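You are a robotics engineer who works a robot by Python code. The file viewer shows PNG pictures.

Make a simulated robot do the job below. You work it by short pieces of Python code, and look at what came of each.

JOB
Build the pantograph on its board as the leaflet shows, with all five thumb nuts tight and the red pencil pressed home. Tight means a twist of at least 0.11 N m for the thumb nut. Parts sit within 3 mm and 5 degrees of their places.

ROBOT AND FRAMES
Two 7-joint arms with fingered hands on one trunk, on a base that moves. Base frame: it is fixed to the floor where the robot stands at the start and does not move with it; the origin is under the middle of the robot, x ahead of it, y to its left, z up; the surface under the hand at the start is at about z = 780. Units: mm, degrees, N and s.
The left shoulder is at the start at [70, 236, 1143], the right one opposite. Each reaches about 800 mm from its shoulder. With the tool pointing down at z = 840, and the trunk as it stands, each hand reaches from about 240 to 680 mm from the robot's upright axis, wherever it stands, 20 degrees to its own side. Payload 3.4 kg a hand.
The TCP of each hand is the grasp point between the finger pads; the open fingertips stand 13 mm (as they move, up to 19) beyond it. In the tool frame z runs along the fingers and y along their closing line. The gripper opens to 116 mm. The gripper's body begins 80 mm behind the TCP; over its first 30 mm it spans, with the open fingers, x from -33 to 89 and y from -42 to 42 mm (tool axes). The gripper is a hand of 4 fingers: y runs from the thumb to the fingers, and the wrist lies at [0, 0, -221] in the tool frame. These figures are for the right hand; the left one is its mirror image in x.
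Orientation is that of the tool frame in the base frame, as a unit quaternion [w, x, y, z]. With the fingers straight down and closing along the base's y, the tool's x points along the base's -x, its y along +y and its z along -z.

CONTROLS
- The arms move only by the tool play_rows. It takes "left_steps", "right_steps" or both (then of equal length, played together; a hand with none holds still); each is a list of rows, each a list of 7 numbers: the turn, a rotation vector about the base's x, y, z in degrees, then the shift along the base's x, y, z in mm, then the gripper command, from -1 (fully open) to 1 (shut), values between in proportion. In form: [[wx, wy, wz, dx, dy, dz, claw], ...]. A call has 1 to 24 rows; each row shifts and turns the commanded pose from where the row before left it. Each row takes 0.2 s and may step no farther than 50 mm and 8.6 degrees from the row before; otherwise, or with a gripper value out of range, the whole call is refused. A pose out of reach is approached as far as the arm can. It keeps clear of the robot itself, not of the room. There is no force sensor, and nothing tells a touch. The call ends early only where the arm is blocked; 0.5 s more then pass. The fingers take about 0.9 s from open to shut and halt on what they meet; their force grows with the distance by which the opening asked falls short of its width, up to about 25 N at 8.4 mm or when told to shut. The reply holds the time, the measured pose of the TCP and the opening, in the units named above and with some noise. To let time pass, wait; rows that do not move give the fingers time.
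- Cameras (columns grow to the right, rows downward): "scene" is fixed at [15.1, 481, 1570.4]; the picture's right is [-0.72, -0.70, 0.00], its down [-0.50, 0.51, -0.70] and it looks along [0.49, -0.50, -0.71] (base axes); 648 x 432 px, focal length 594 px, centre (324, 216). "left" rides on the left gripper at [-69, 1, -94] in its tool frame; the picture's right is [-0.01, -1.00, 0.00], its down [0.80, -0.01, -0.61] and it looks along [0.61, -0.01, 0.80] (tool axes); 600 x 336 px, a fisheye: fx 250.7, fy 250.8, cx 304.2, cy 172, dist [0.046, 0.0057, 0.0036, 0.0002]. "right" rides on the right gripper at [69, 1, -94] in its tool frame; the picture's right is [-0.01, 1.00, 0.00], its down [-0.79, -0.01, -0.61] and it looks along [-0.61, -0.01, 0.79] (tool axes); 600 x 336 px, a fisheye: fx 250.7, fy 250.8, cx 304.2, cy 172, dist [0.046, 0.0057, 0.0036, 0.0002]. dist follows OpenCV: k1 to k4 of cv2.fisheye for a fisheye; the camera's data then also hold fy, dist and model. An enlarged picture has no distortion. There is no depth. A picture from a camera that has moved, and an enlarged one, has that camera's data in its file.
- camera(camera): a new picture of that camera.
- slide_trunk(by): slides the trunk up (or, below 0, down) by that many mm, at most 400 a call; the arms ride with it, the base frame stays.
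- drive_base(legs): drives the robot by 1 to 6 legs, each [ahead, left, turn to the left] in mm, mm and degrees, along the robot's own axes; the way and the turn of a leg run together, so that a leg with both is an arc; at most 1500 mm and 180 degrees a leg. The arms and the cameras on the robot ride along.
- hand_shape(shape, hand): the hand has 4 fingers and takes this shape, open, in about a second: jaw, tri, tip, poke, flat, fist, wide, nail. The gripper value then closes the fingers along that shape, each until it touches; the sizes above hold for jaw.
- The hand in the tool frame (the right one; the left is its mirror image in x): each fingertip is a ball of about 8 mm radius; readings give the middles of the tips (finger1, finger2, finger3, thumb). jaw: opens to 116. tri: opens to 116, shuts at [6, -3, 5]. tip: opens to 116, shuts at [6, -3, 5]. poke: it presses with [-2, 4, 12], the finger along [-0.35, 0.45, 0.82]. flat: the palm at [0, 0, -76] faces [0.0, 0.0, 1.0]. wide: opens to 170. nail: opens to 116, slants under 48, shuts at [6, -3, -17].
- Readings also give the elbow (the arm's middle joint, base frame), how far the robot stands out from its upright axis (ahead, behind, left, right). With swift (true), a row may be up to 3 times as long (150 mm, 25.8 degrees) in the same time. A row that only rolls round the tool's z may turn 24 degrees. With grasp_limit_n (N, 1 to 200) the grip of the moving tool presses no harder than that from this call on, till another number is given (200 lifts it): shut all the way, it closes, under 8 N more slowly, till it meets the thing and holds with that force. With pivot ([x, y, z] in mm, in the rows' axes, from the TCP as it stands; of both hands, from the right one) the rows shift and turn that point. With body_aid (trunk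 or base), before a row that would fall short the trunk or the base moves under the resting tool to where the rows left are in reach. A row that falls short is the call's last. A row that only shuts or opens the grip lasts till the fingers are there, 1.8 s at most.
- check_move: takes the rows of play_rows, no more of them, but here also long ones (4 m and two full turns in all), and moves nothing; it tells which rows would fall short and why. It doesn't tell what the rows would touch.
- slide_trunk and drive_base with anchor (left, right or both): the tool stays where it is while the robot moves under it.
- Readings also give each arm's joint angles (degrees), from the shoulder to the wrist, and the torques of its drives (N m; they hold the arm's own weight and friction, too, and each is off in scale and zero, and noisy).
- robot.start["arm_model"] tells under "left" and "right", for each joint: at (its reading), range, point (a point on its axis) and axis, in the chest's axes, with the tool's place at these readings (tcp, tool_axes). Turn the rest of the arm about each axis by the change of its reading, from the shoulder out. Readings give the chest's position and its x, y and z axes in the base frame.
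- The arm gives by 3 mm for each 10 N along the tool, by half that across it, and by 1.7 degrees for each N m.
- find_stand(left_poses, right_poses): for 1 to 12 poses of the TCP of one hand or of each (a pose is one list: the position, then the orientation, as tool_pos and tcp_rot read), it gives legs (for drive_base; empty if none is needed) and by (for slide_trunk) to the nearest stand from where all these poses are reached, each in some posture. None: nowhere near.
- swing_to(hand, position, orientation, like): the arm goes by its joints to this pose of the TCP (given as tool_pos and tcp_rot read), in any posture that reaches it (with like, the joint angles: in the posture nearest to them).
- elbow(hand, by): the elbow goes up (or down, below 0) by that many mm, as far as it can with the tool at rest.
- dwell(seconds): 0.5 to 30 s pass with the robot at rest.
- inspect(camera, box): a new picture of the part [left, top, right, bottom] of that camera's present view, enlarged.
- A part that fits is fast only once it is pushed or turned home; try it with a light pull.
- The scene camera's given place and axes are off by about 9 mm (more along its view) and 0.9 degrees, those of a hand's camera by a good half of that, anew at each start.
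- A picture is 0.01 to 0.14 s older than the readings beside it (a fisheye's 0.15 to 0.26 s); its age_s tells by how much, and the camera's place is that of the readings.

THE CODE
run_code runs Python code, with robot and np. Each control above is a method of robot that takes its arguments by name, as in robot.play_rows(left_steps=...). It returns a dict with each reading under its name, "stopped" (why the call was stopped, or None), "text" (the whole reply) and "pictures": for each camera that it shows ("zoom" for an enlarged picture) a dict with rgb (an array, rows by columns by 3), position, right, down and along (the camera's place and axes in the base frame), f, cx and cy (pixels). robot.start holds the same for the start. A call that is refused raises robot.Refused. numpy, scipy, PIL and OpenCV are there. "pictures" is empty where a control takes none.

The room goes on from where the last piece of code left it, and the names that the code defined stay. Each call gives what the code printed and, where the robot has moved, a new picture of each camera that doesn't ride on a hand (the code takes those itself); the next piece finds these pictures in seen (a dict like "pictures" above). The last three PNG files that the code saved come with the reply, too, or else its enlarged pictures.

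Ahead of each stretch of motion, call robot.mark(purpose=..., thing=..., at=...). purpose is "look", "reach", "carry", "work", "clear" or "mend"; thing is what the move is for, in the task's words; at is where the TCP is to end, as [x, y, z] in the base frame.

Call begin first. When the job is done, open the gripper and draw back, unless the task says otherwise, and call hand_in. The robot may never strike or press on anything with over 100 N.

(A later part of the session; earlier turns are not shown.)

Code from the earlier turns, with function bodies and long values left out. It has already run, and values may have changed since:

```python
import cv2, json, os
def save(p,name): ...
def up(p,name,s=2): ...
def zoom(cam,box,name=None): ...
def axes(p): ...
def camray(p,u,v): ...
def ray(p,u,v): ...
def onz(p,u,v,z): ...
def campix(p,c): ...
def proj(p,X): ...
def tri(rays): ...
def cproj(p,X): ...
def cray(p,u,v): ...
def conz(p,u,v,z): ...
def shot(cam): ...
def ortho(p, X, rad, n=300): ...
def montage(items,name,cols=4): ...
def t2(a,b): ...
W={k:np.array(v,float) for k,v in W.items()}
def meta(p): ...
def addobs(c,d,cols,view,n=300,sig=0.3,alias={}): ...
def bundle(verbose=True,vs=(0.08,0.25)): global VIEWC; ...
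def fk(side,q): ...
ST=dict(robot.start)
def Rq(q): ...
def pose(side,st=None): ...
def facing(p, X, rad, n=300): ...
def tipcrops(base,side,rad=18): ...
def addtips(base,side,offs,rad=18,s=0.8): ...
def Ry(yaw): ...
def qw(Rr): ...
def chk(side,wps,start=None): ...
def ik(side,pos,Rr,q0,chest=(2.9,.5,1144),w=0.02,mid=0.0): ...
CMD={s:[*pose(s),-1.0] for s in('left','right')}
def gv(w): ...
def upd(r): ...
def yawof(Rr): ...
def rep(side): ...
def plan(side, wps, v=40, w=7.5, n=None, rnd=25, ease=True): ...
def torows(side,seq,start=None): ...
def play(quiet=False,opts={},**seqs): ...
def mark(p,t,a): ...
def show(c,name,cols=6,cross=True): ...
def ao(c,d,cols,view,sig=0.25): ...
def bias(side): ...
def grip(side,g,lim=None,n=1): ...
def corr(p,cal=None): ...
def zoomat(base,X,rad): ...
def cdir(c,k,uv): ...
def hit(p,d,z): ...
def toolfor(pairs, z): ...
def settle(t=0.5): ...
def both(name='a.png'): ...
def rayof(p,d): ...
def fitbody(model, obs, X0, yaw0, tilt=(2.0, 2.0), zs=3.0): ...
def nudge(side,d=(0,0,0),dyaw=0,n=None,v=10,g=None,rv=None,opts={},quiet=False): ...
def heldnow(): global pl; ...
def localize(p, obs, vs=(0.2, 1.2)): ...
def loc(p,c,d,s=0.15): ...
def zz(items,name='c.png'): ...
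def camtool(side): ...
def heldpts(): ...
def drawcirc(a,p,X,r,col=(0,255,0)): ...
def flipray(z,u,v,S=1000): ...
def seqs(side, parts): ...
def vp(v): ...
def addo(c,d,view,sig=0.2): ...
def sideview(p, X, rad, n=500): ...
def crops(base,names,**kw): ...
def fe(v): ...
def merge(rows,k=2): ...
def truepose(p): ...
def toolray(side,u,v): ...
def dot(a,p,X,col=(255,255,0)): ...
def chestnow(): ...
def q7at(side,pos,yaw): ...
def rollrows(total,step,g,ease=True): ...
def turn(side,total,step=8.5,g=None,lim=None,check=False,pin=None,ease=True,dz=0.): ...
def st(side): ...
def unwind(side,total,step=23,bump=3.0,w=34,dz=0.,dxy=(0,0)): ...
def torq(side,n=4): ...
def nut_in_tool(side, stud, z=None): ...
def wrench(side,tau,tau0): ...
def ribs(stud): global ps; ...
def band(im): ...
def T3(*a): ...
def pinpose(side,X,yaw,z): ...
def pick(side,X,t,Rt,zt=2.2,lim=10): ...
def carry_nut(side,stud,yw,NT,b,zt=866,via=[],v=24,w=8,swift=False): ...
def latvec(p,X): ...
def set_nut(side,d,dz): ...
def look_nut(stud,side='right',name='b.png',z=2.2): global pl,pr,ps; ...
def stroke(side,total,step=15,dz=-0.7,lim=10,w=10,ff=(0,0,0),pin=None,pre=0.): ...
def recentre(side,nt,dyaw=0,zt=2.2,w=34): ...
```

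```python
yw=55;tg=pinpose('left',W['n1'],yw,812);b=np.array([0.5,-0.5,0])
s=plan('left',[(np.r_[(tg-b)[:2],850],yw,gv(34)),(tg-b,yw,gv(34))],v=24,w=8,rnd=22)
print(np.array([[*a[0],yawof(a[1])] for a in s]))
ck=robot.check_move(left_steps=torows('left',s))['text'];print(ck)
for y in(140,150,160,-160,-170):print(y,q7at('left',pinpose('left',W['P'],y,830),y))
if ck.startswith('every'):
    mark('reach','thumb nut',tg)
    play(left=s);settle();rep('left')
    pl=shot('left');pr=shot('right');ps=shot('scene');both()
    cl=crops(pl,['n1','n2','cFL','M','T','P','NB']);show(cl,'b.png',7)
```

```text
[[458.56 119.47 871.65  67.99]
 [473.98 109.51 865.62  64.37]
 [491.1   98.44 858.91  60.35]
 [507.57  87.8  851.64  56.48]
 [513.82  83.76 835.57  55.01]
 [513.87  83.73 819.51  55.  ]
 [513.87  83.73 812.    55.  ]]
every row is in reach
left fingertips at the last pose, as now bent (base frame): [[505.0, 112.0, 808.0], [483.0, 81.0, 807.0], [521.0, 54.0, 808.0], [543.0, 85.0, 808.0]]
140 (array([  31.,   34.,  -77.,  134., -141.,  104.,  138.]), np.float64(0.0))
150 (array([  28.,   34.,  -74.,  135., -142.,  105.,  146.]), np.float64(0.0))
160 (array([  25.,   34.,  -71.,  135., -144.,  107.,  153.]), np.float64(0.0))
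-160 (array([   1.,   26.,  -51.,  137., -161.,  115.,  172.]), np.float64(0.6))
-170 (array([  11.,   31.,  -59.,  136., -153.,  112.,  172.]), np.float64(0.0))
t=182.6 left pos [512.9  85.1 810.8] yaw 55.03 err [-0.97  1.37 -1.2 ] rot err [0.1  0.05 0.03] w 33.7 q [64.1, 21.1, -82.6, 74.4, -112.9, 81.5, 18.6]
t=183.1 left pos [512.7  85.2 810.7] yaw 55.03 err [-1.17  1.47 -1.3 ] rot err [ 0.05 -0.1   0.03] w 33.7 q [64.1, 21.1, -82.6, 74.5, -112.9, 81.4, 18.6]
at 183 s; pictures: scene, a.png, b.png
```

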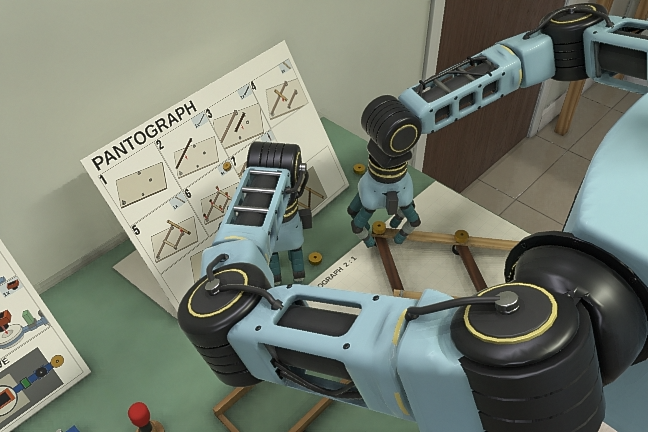

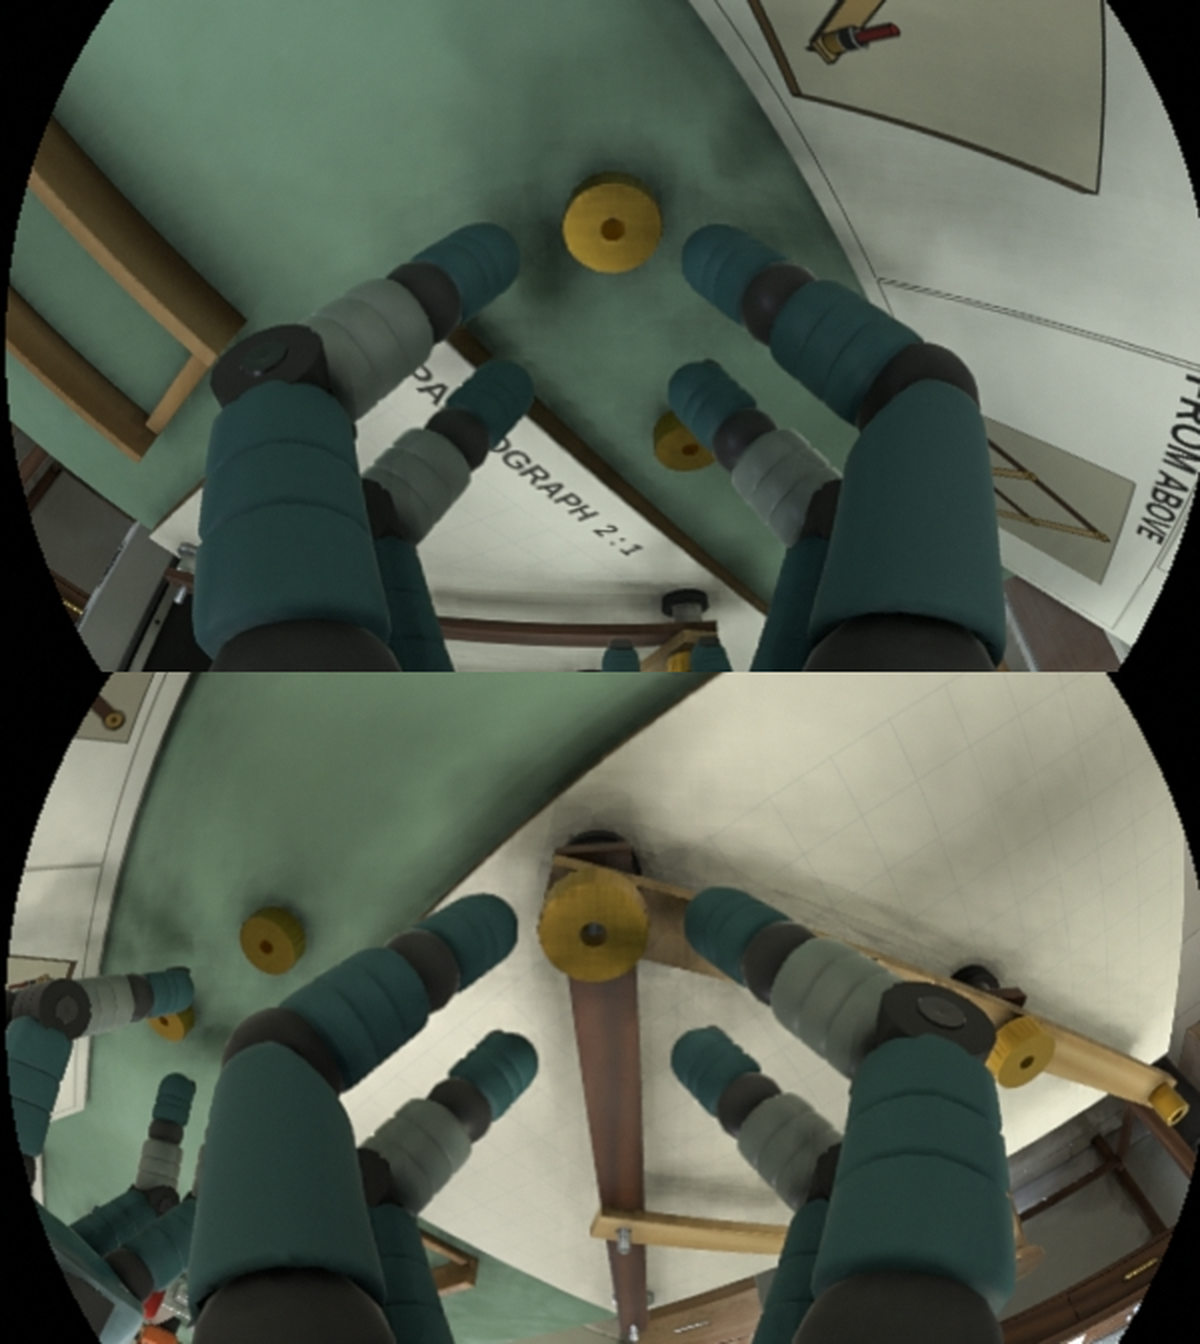

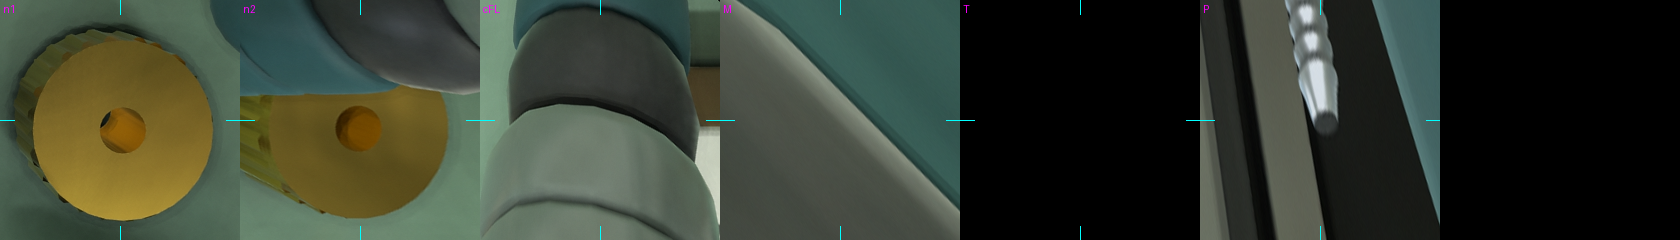

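```python
loc(pl,cl,dict(n1=(123,130.5),n2=(358.5,128.5),P=(1325,122)),s=.12)
t,Rt=truepose(pl);print('nut in tool',Rt.inv().apply(W['n1']-t))
AIM={'right':np.array([19.,0,0]),'left':np.array([-19.,0.9,0])}
def descend(side,X,t,Rt,zt=2.2):
    want=np.asarray(X)-Rt.apply(AIM[side]+[0,0,zt]);d=want-t;c=CMD[side];print('d',d)
    mark('reach','thumb nut',want)
    s=seqs(side,[([(c[0]+d*[1,1,0.3],None,None)],dict(n=1)),([(c[0]+d,None,None)],dict(n=3))])
    play(quiet=True,**{side:s});settle();rep(side);st(side)
descend('left',W['n1'],t,Rt)
pl=shot('left');pr=shot('right')
montage([(cv2.resize(nut_in_tool('left','P',z=2.2),(600,600)),'own'),(sideview(pr,W['n1']+[0,0,0],30,600),'right')],'a.png',2)
```

```text
view [-0.01  0.05  0.09  0.71 -0.67 -1.28] res [0.03 0.03 0.  ]
left true [513.13  84.37 810.99] true-cmd [-0.75  0.65 -1.01] [ 0.02 -0.07  0.1 ] true-read [ 0.43 -0.83  0.29]
nut in tool [-18.75  -1.7   18.5 ]
d [  2.01  -1.68 -16.3 ]
t=185.0 left pos [514.8  82.2 795.3] yaw 55.03 err [-1.08  0.16 -0.4 ] rot err [ 0.05 -0.1   0.03] w 33.7 q [63.1, 19.3, -83.2, 70.9, -113.5, 79.5, 17.4]
[[-19.2, 25.2, 5.3], [19.5, 25.0, 5.6], [19.1, -25.8, 4.9], [-19.2, -23.8, 3.5]] [17.31, 1.27, 4.34, 2.7, 0.0, 0.02, -0.06]
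at 185 s; pictures: scene, a.png
```

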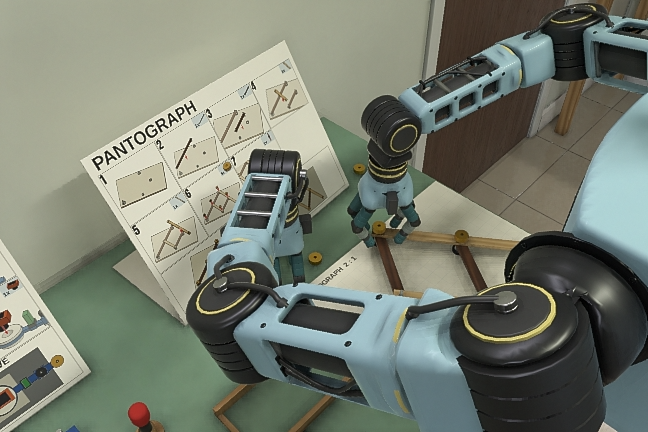

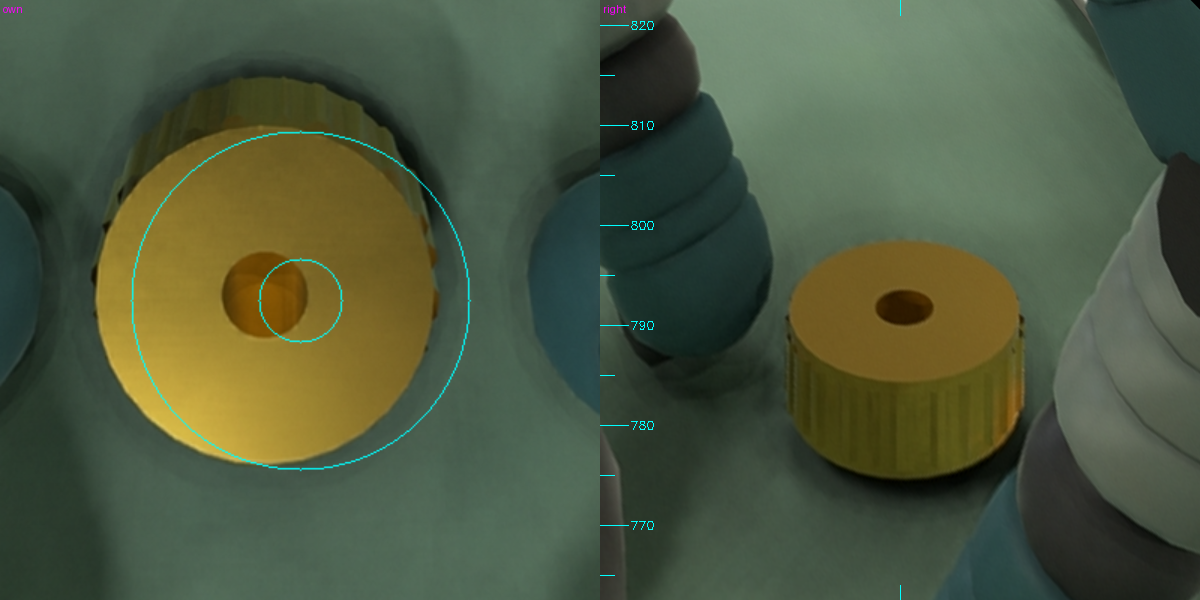

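```python
grip('left',gv(10),10);settle();st('left')
pl=shot('left');a0=cv2.resize(nut_in_tool('left','P',z=2.2),(600,600))
NT=np.array([-19.2,0.3,2.2])
if carry_nut('left','P',150,NT,(0,0,0),zt=858,via=[((400,120,858),95,None)],v=30,w=8):
    pl=shot('left');pr=shot('right');ps=shot('scene')
    t,Rt=pose('left');pts=dict(W);pts['nut']=t+Rt.apply(NT)
    cl=crops(pl,['nut','cNL','M','T','cFL','n2','NB'],pts=pts);cs=crops(ps,['nut'],pts=pts);cr=crops(pr,['nut','M','n2','NB','P'],pts=pts)
    show({**cl,**{'s'+k:v for k,v in cs.items()},**{'r'+k:v for k,v in cr.items()}},'a.png',7)
    montage([(a0,'before'),(cv2.resize(nut_in_tool('left','P',z=2.2),(600,600)),'own'),(sideview(pr,W['P']+[0,0,4],24,600),'r')],'b.png',3)
    both('c.png')
```

```text
t=186.1 left pos [514.8  82.1 795.2] yaw 55.03 err [-1.08  0.06 -0.5 ] rot err [0.   0.   0.03] w 18.3 q [63.1, 19.3, -83.2, 70.9, -113.5, 79.5, 17.4]
[[-19.5, 15.9, 4.3], [18.8, 5.9, 0.7], [18.9, -6.7, 1.3], [-19.2, -16.9, 3.3]] [17.46, 1.05, 4.31, 2.84, 0.01, -0.01, -0.04]
18 every row is in reach
left fingertips at the last pose, as now bent (base frame): [[209.0, 66.0, 840.0], [247.0, 56.0, 843.0], [253.0, 67.0, 843.0], [225.0, 95.0, 840.0]]
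t=191.2 left pos [230.7  69.7 844.1] yaw 149.73 err [-3.41 -1.52 -0.09] rot err [ 0.31  0.27 -0.27] w 17.9 q [40.1, 35.5, -82.2, 136.6, -134.3, 102.4, 153.2]
[[-19.5, 15.9, 4.3], [18.8, 5.9, 0.7], [18.9, -6.7, 1.3], [-19.2, -16.9, 3.3]] [8.78, 2.23, 2.43, 5.12, 0.11, 0.02, -0.06]
at 191 s; pictures: scene, a.png, b.png, c.png
```

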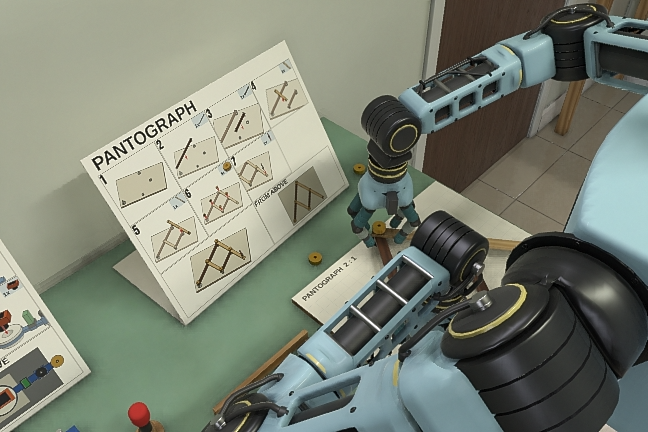

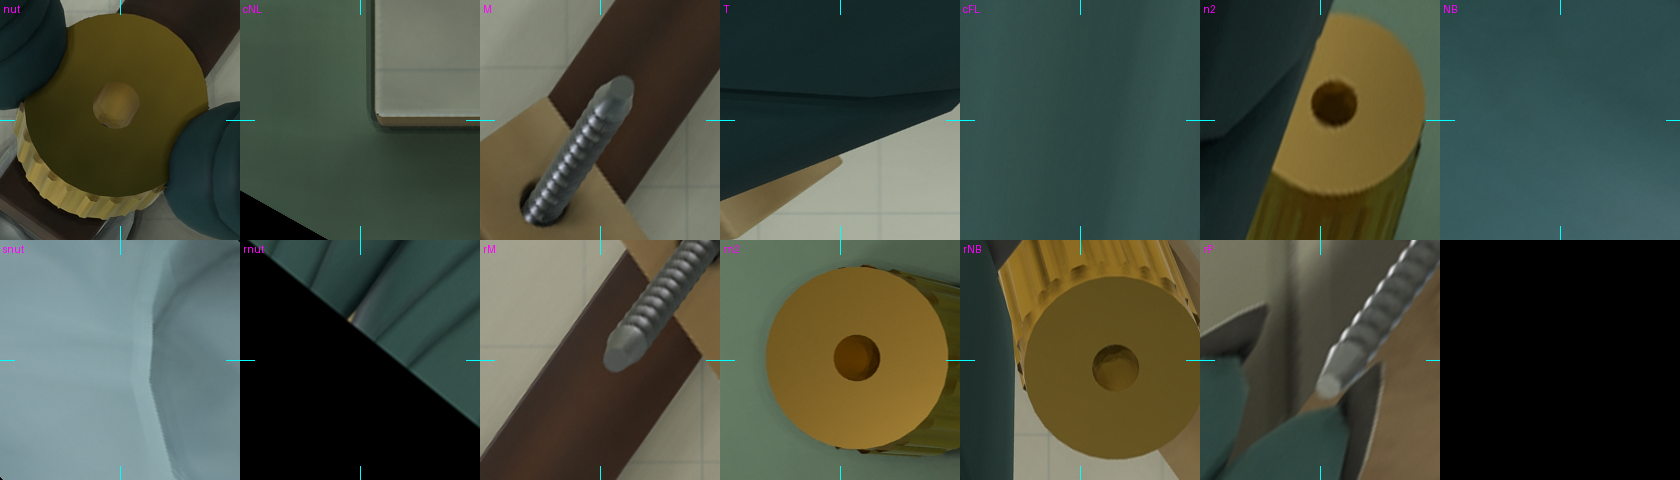

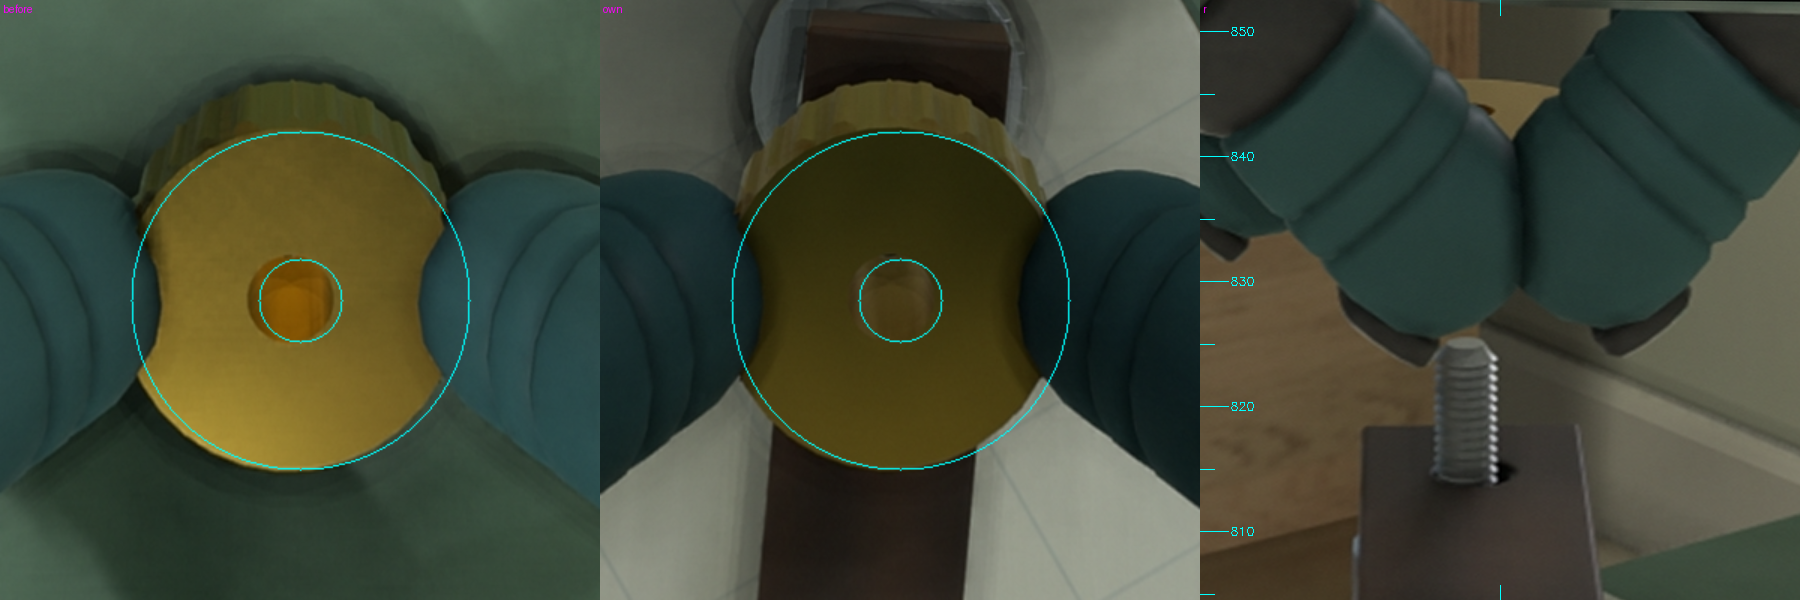

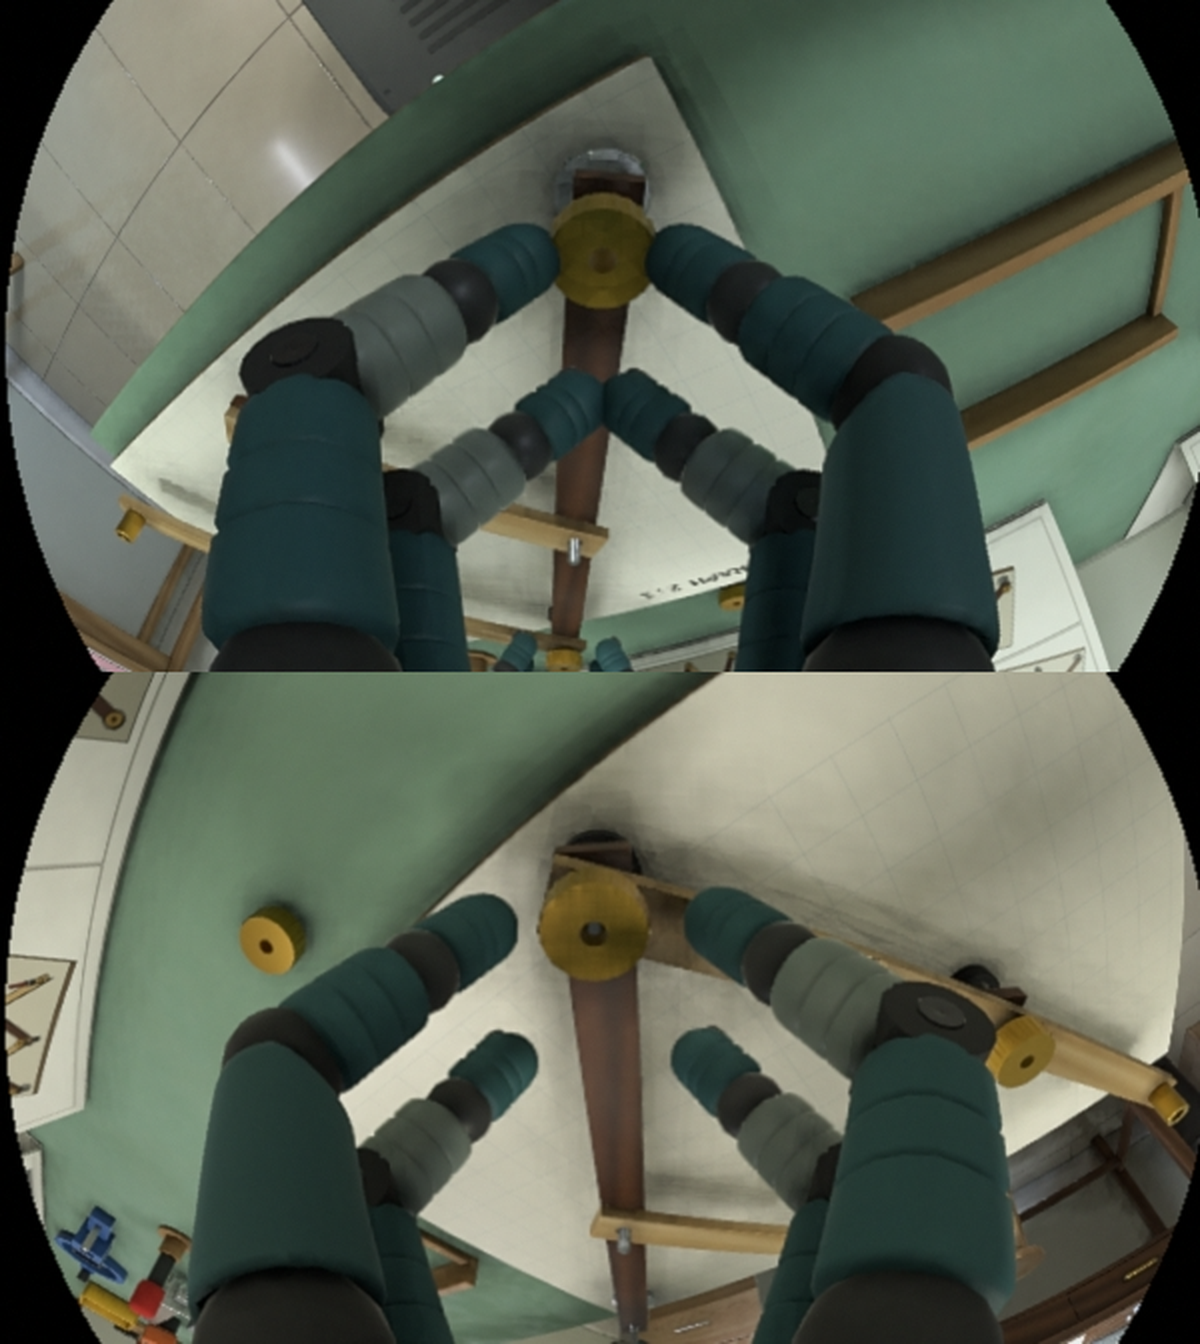

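```python
cl2=crops(pl,['cNR','cNL']);show(cl2,'a.png',2)
```

```text
at 191 s; pictures: a.png
```

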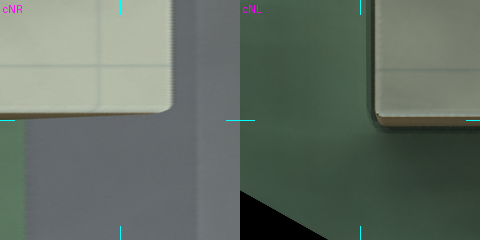

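```python
print(W['cNL'],W['cNR'],W['cNL']+W['cFR']-W['cFL'])
localize(pl,[(W['cNL'],cdir(cl2,'cNL',(375,116.5)),.12),(W['cNR'],cdir(cl2,'cNR',(173,112)),.2),(W['n2'],cdir(cl,'n2',(1334,103)),.15),(W['M'],cdir(cl,'M',(620,88)),.5)],vs=(.15,1.5))
t,Rt=truepose(pl);X=t+Rt.apply([-19.0,0.7,2.2]);print('nut-P',X-W['P'])
o,A=corr(pl);print('M',hit(pl,cdir(cl,'M',(620,88)),830.4))
print('right view lateral',(X-W['P'])@latvec(pr,W['P']))
```

```text
[189.43 110.48 792.08] [ 189.41 -280.56  792.07] [ 189.22 -280.46  792.06]
view [-0.02  0.05  0.15  1.14 -1.66  0.1 ] res [0.08 0.11 0.05 1.31]
left true [231.68  72.59 844.4 ] true-cmd [-2.43  1.36  0.21] [ 0.3   0.18 -0.05] true-read [0.98 2.89 0.3 ]
nut-P [-2.46  0.94 17.81]
M [333.25   0.   830.4 ]
right view lateral -0.7050599688120963
at 191 s; pictures: none, as the robot has not moved
```

```python
set_nut('left',(2.45,-0.95),-9)
def look_nut(stud,side='right',name='b.png',z=2.2,scene=True):
    global pl,pr,ps
    pl=shot('left');pr=shot('right');ps=shot('scene')
    po=pl if side=='right' else pr;it=[]
    for p,nm in((po,'other'),(ps,'scene'))[:2 if scene else 1]:
        try: it.append((sideview(p,W[stud]+[0,0,-2],24,600),nm))
        except Exception as e: print(nm,e)
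    it.append((cv2.resize(nut_in_tool(side,stud,z=z),(600,600)),'own'))
    montage(it,name,len(it))
look_nut('P','left',scene=False)
print(turn('left',-320,step=15,check=True))
```

```text
t=193.0 left pos [234.7  69.2 835. ] yaw 149.98 err [-1.86 -1.07 -0.19] rot err [-0.11  0.03 -0.02] w 17.9 q [39.6, 35.6, -83.1, 135.1, -135.9, 100.6, 152.3]
[[-19.5, 15.9, 4.3], [18.8, 5.9, 0.7], [18.9, -6.7, 1.3], [-19.2, -16.9, 3.3]] [8.87, 1.49, 2.41, 5.24, 0.09, -0.06, -0.04]
every row is in reach
left fingertips at the last pose, as now bent (base frame): [[222.0, 63.0, 831.0], [258.0, 80.0, 834.0], [255.0, 93.0, 834.0], [216.0, 96.0, 831.0]]
at 193 s; pictures: scene, b.png
```

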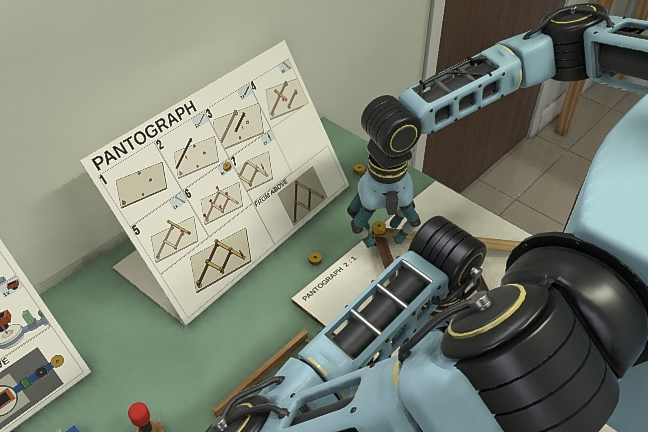

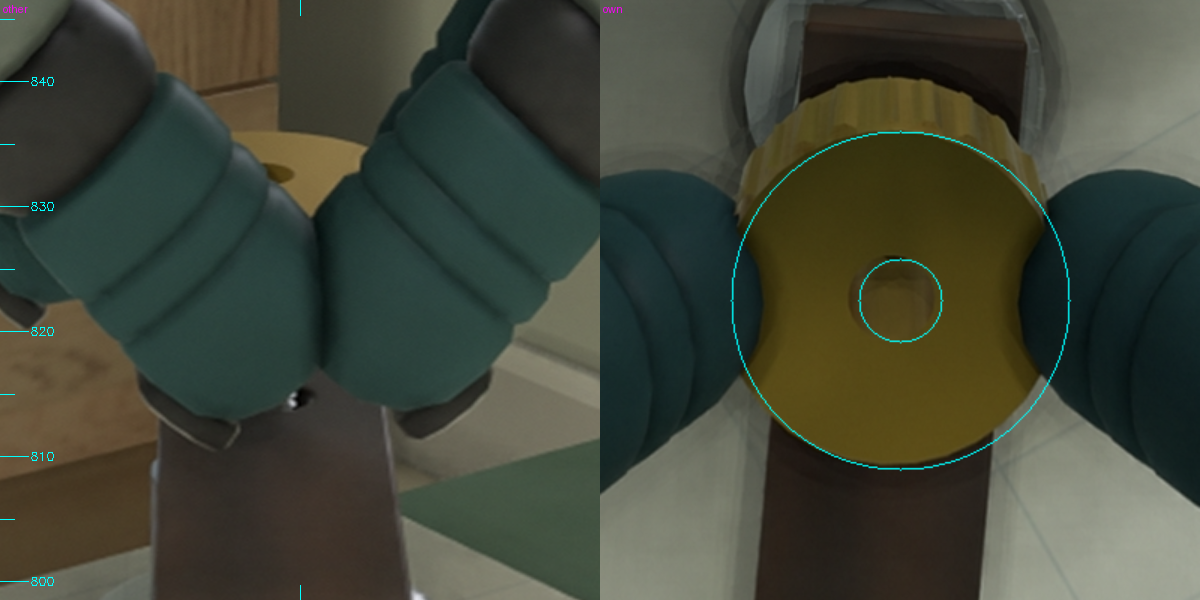

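```python
mark('work','thumb nut',pose('left')[0]+[0,0,-4])
r=stroke('left',-310,dz=-0.4,pre=-4.0,step=15.5);settle();st('left')
look_nut('P','left',scene=False)
```

```text
[[-19.5, 15.9, 4.3], [18.8, 5.9, 0.7], [18.9, -6.7, 1.3], [-19.2, -16.9, 3.3]] [12.76, 1.57, 2.9, 1.22, -0.3, 0.19, -0.1]
t=198.1 left pos [235.9  85.8 830.4] yaw -159.85 err [-2.06 -0.47 -0.39] rot err [-0.04  0.23  0.15] w 17.5 q [100.1, 20.2, -134.1, 135.9, -114.8, 55.6, -130.1]
[[-19.5, 15.9, 4.3], [18.8, 5.9, 0.7], [18.9, -6.7, 1.3], [-19.2, -16.9, 3.3]] [12.25, 2.67, 2.85, 1.19, -0.41, 0.14, 0.0]
at 199 s; pictures: scene, b.png
```

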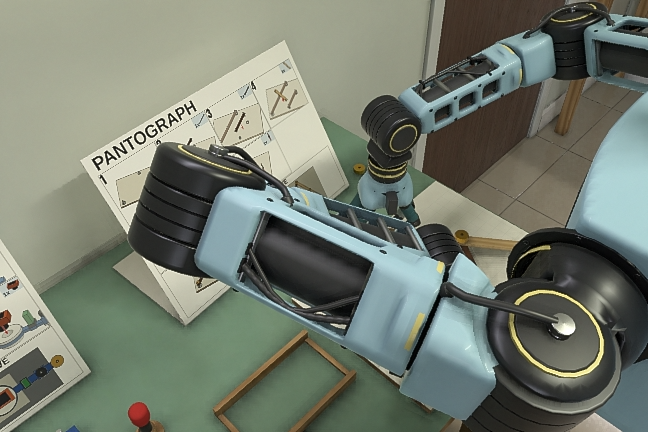

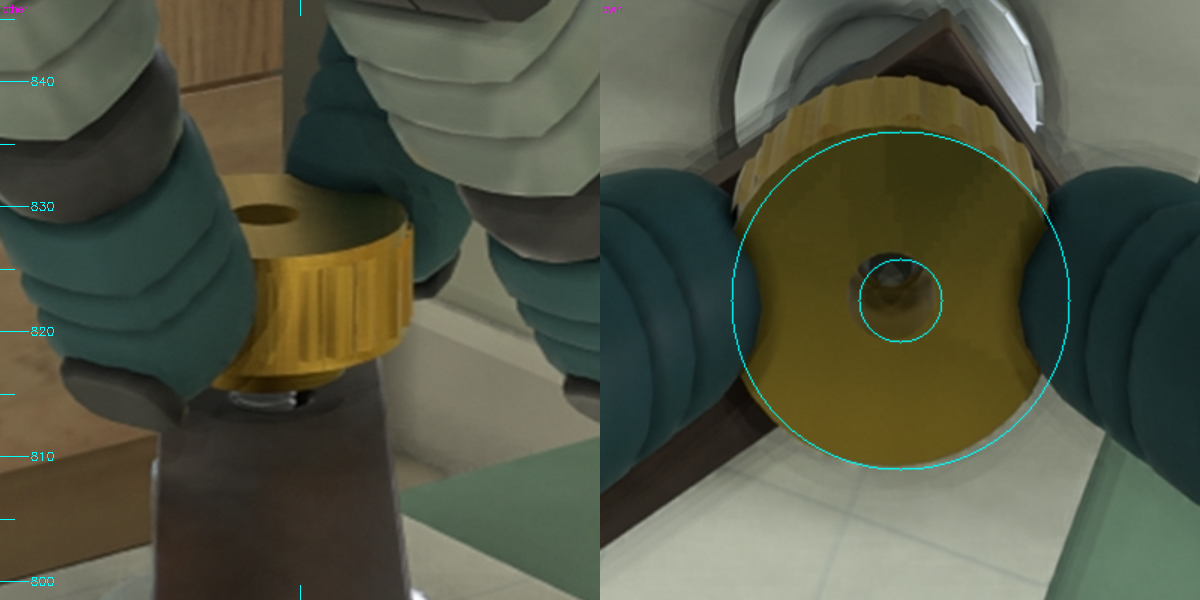

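```python
r=unwind('left',310,dz=-0.4);settle();rep('left');st('left')
look_nut('P','left',scene=False)
```

```text
t=203.7 left pos [236.2  68.5 830.2] yaw 150.20 err [-0.36 -1.77 -0.19] rot err [-0.05  0.25  0.2 ] w 35.6 q [40.0, 35.7, -83.6, 134.3, -135.6, 99.7, 152.2]
[[-18.9, 25.7, 4.4], [19.2, 25.0, 3.8], [18.9, -23.4, 4.6], [-18.9, -25.0, 3.8]] [9.16, 1.65, 2.58, 4.87, 0.05, 0.01, -0.07]
at 204 s; pictures: scene, b.png
```

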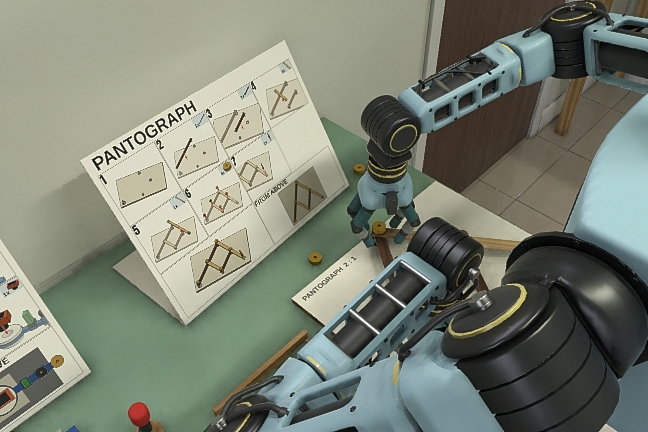

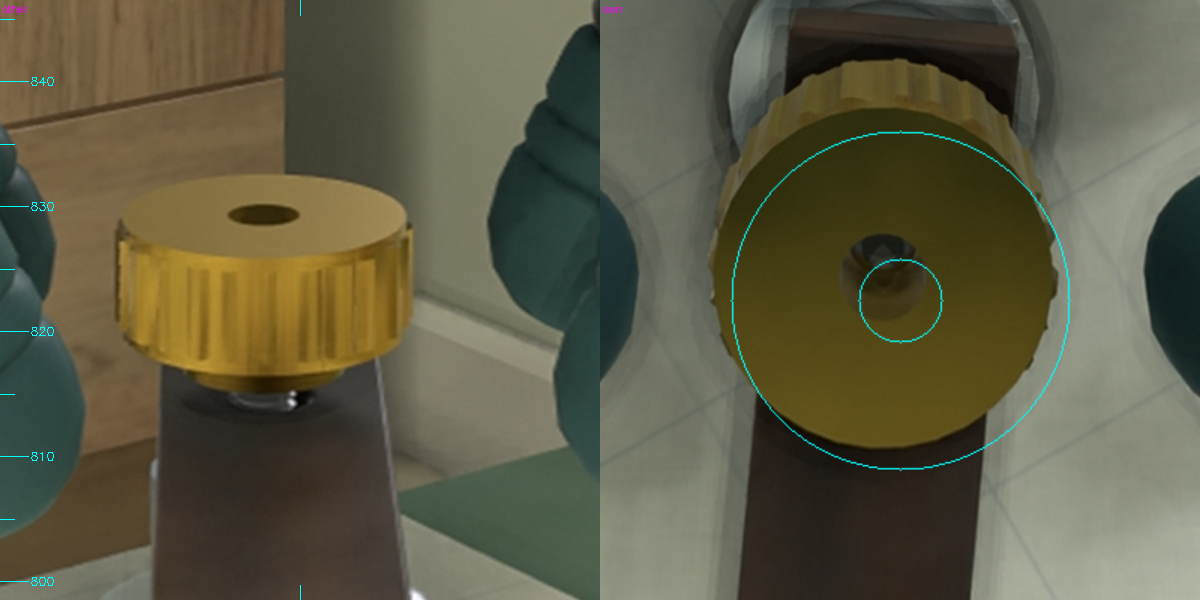

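```python
def shift_tool(side,dx,dy,dz=0):
    c=CMD[side];play(quiet=True,**{side:[[c[0]+c[1].apply([dx,dy,0])+[0,0,dz],c[1],c[2]]]})
shift_tool('left',-1.2,0.4)
r=stroke('left',-325,dz=-0.7,ff=(0,0,-0.6),step=15)
r=unwind('left',325,dz=0.6);settle();rep('left');st('left')
look_nut('P','left',scene=False)
```

```text
[[-18.7, 16.4, 4.3], [18.2, 7.4, 0.1], [19.4, -5.8, 0.6], [-19.1, -17.9, 4.1]] [11.26, 1.33, 3.08, 1.82, -0.2, 0.04, -0.02]
t=210.1 left pos [238.4  81.2 828.5] yaw -175.07 err [ 0.61 -0.48 -0.59] rot err [-0.    0.11 -0.07] w 19.0 q [103.7, 16.2, -135.4, 135.7, -112.6, 52.2, -143.1]
t=215.2 left pos [233.5  70.4 829.5] yaw 150.23 err [-1.82 -0.13 -0.19] rot err [0.25 0.05 0.23] w 33.8 q [40.8, 36.0, -85.1, 134.6, -135.8, 99.1, 153.3]
[[-18.7, 25.1, 3.6], [18.9, 24.9, 4.6], [19.5, -25.2, 4.0], [-19.3, -25.1, 5.1]] [9.2, 1.37, 2.62, 5.33, 0.08, 0.0, -0.14]
at 215 s; pictures: scene, b.png
```

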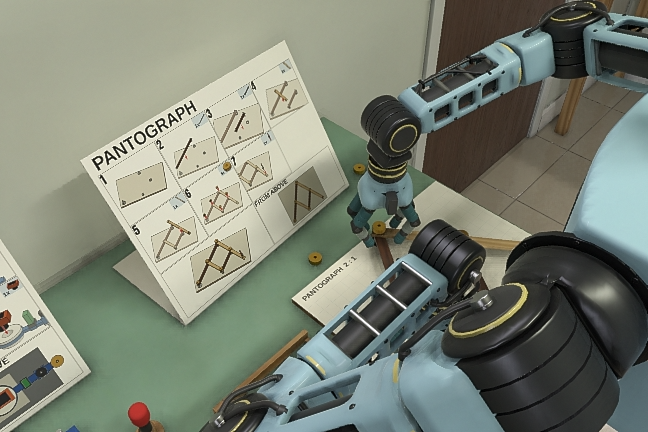

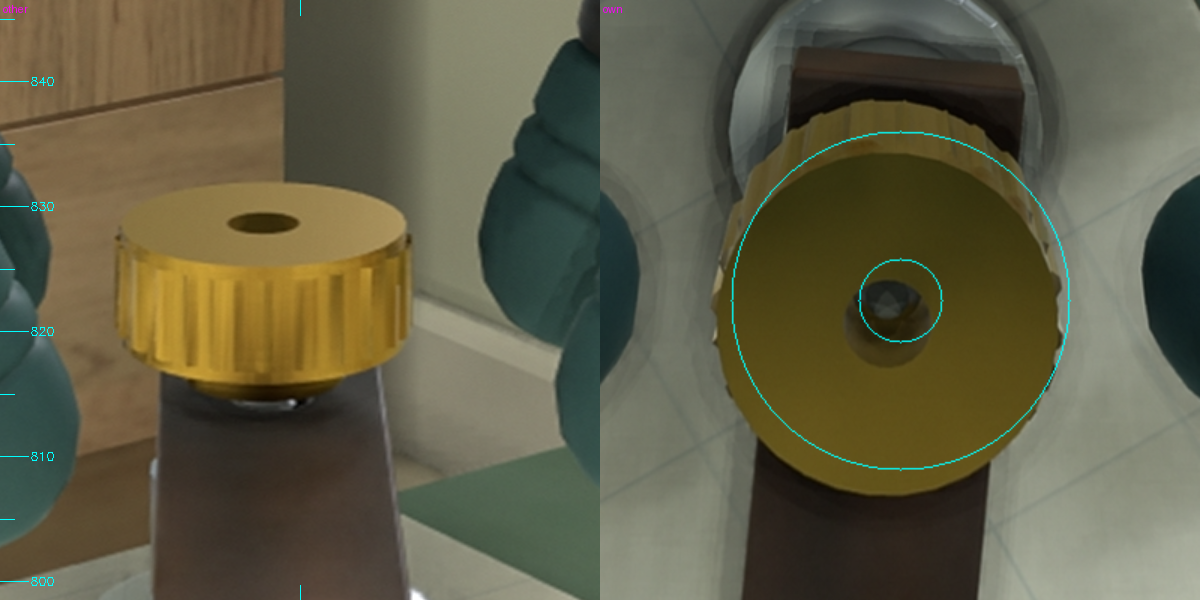

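```python
shift_tool('left',0.7,0,0.3)
r=stroke('left',-325,dz=-0.7,ff=(0,0,-0.6),step=15)
r=unwind('left',325,dz=0.6)
r=stroke('left',-325,dz=-0.7,ff=(0,0,-0.6),step=15)
r=unwind('left',325,dz=0.6);settle();rep('left');st('left')
look_nut('P','left',scene=False)
```

```text
[[-19.4, 17.6, 3.2], [18.8, 5.9, 0.4], [19.1, -6.9, 1.3], [-19.5, -17.1, 4.1]] [12.07, 1.06, 3.02, 2.07, -0.1, -0.37, -0.11]
t=221.6 left pos [237.   81.9 828.8] yaw -174.96 err [-1.4   0.57  0.11] rot err [-0.35  0.1   0.04] w 15.9 q [104.3, 15.6, -136.1, 135.8, -113.0, 51.1, -142.3]
[[-18.9, 15.7, 3.9], [19.0, 6.0, 1.3], [18.9, -6.7, 0.4], [-19.3, -15.7, 3.7]] [11.51, 1.86, 2.6, 2.14, 0.11, -0.07, -0.13]
t=232.2 left pos [240.   81.5 829.4] yaw -174.96 err [1.6  0.17 1.41] rot err [0.1  0.23 0.04] w 16.6 q [105.1, 14.6, -136.7, 135.2, -112.1, 50.1, -142.3]
t=237.4 left pos [235.3  69.7 828.6] yaw 150.45 err [-0.63 -0.48  0.01] rot err [-0.25 -0.05  0.45] w 32.8 q [42.1, 36.2, -86.1, 134.3, -135.3, 97.6, 153.8]
[[-18.7, 24.2, 5.1], [18.8, 25.5, 5.2], [18.2, -25.1, 4.6], [-17.6, -25.1, 5.4]] [9.05, 1.92, 2.44, 4.89, 0.06, 0.01, -0.09]
at 237 s; pictures: scene, b.png
```

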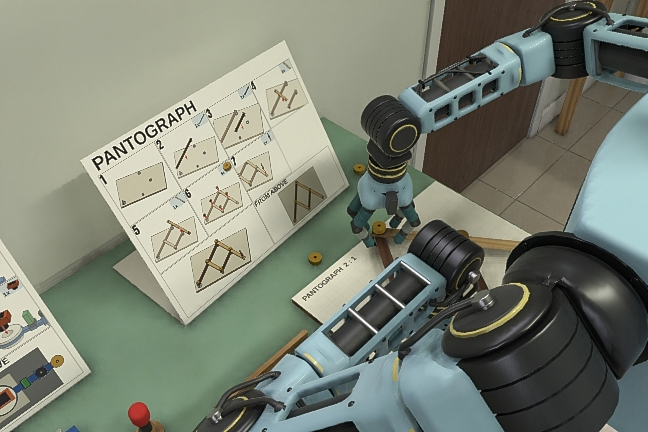

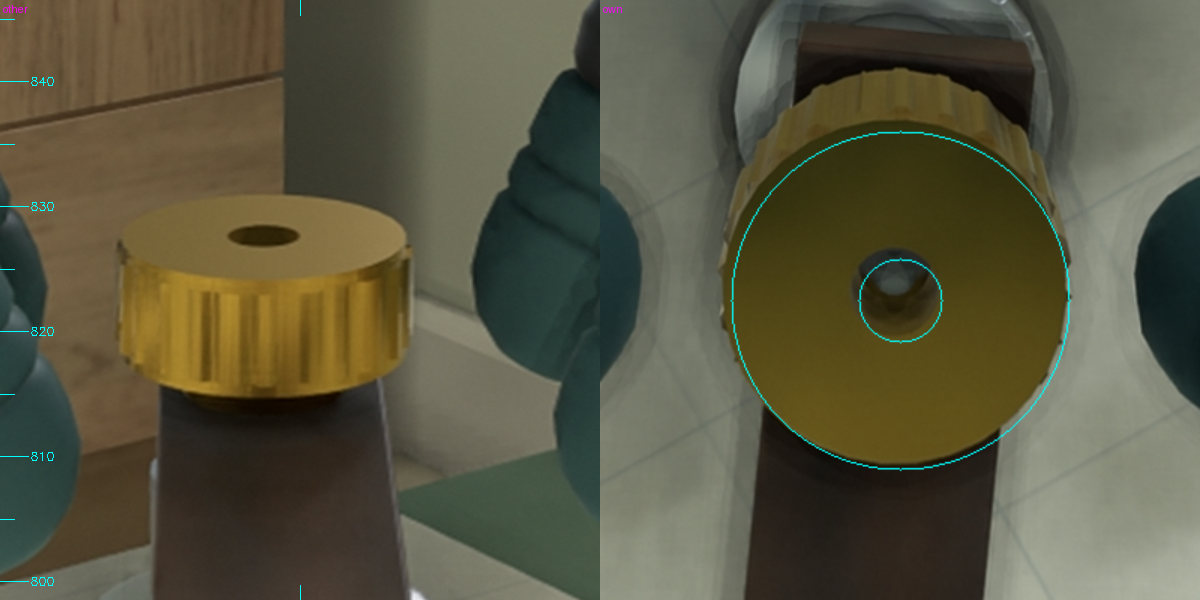

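```python
def tighten(side,B0,goal=0.175,lim=22,maxturn=120,first=20,fmax=6):
    tot=0;step=first;log=[]
    if abs(CMD[side][2]-gv(10))>1e-6:
        c=CMD[side];play(quiet=True,opts=dict(grasp_limit_n=lim),**{side:[[c[0],c[1],gv(10)]]})
        print('grip',wrench(side,ST[side+'_joint torques'],B0))
    while tot<maxturn:
        turn(side,-step,ease=False,dz=-0.8*step/360);tot+=step
        w=wrench(side,ST[side+'_joint torques'],B0);ws=[w]
        if w[3]>0.12:
            settle();ws.append(wrench(side,ST[side+'_joint torques'],B0));w=np.mean(ws,0)
        print(tot,w,np.round([x[3] for x in ws],3),ST[side+'_fingertips'][0],ST[side+'_fingertips'][3])
        if w[3]>=goal or np.hypot(w[0],w[1])>fmax: break
        step=first if w[3]<0.05 else (8 if w[3]<0.12 else 5)
    return tot
T0=np.vstack([ST['left_joint torques'],torq('left',3)]);print(T0[:,4:]);B0=T0.mean(0)
mark('work','thumb nut',pose('left')[0])
tot=tighten('left',B0,maxturn=80,first=16)
look_nut('P','left',scene=False)
```

```text
[[ 0.06  0.01 -0.09]
 [ 0.07  0.04 -0.08]
 [ 0.08  0.04 -0.03]
 [ 0.06  0.02 -0.05]]
grip [-3.6   2.15 -3.67 -0.06]
16 [-8.56  2.65 -2.93  0.24] [0.27 0.2 ] [-18.7, 15.4, 3.6] [-18.8, -15.5, 4.1]
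at 241 s; pictures: scene, b.png
```

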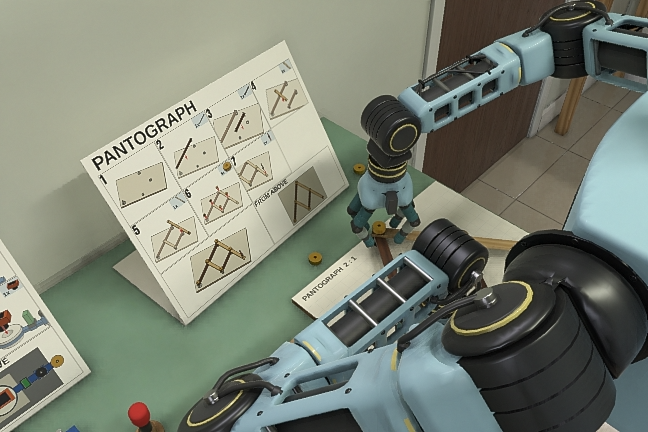

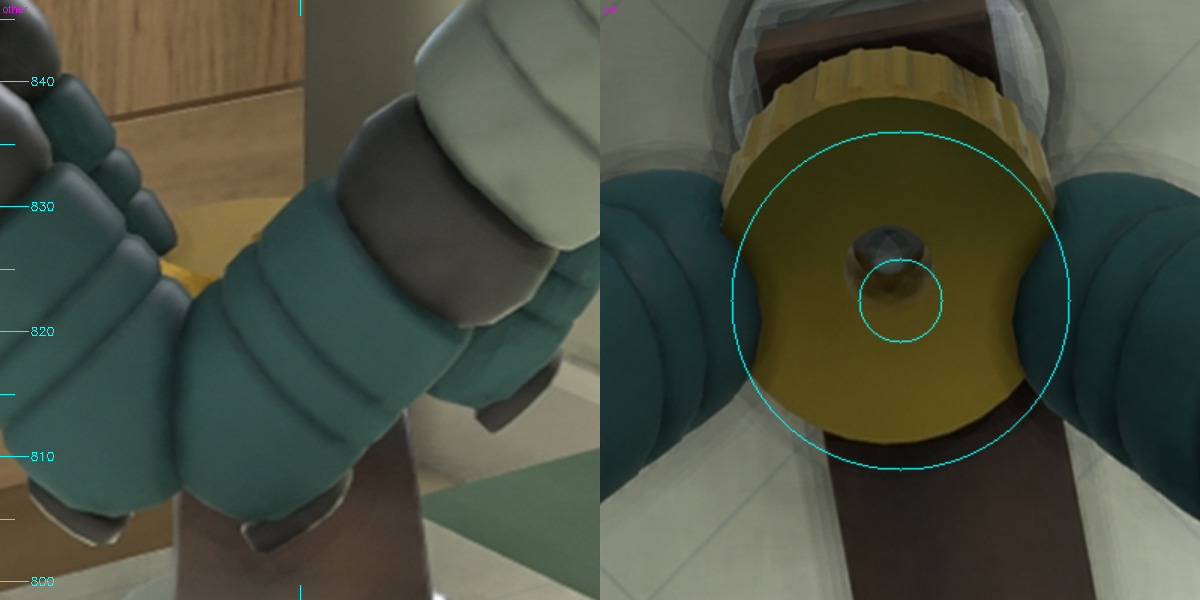

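```python
print(ST['left_joint torques'])
mark('clear','thumb nut',pose('left')[0])
grip('left',gv(34))
T0=np.vstack([ST['right_joint torques'],torq('right',2)]);print(T0[:,4:]);B0R=T0.mean(0)
look_nut('A','right')
```

```text
[6.4, 2.46, 0.27, 6.67, 2.03, 0.83, -0.22]
t=242.7 left pos [231.2  65.7 828.2] yaw 134.10 err [-1.47 -0.31 -0.35] rot err [-0.21  0.09  0.1 ] w 35.5 q [46.0, 35.3, -90.0, 134.2, -133.7, 96.0, 140.6]
[[-0.04  0.21  0.04]
 [ 0.09  0.18  0.04]
 [ 0.08  0.2   0.07]]
at 244 s; pictures: scene, b.png
```

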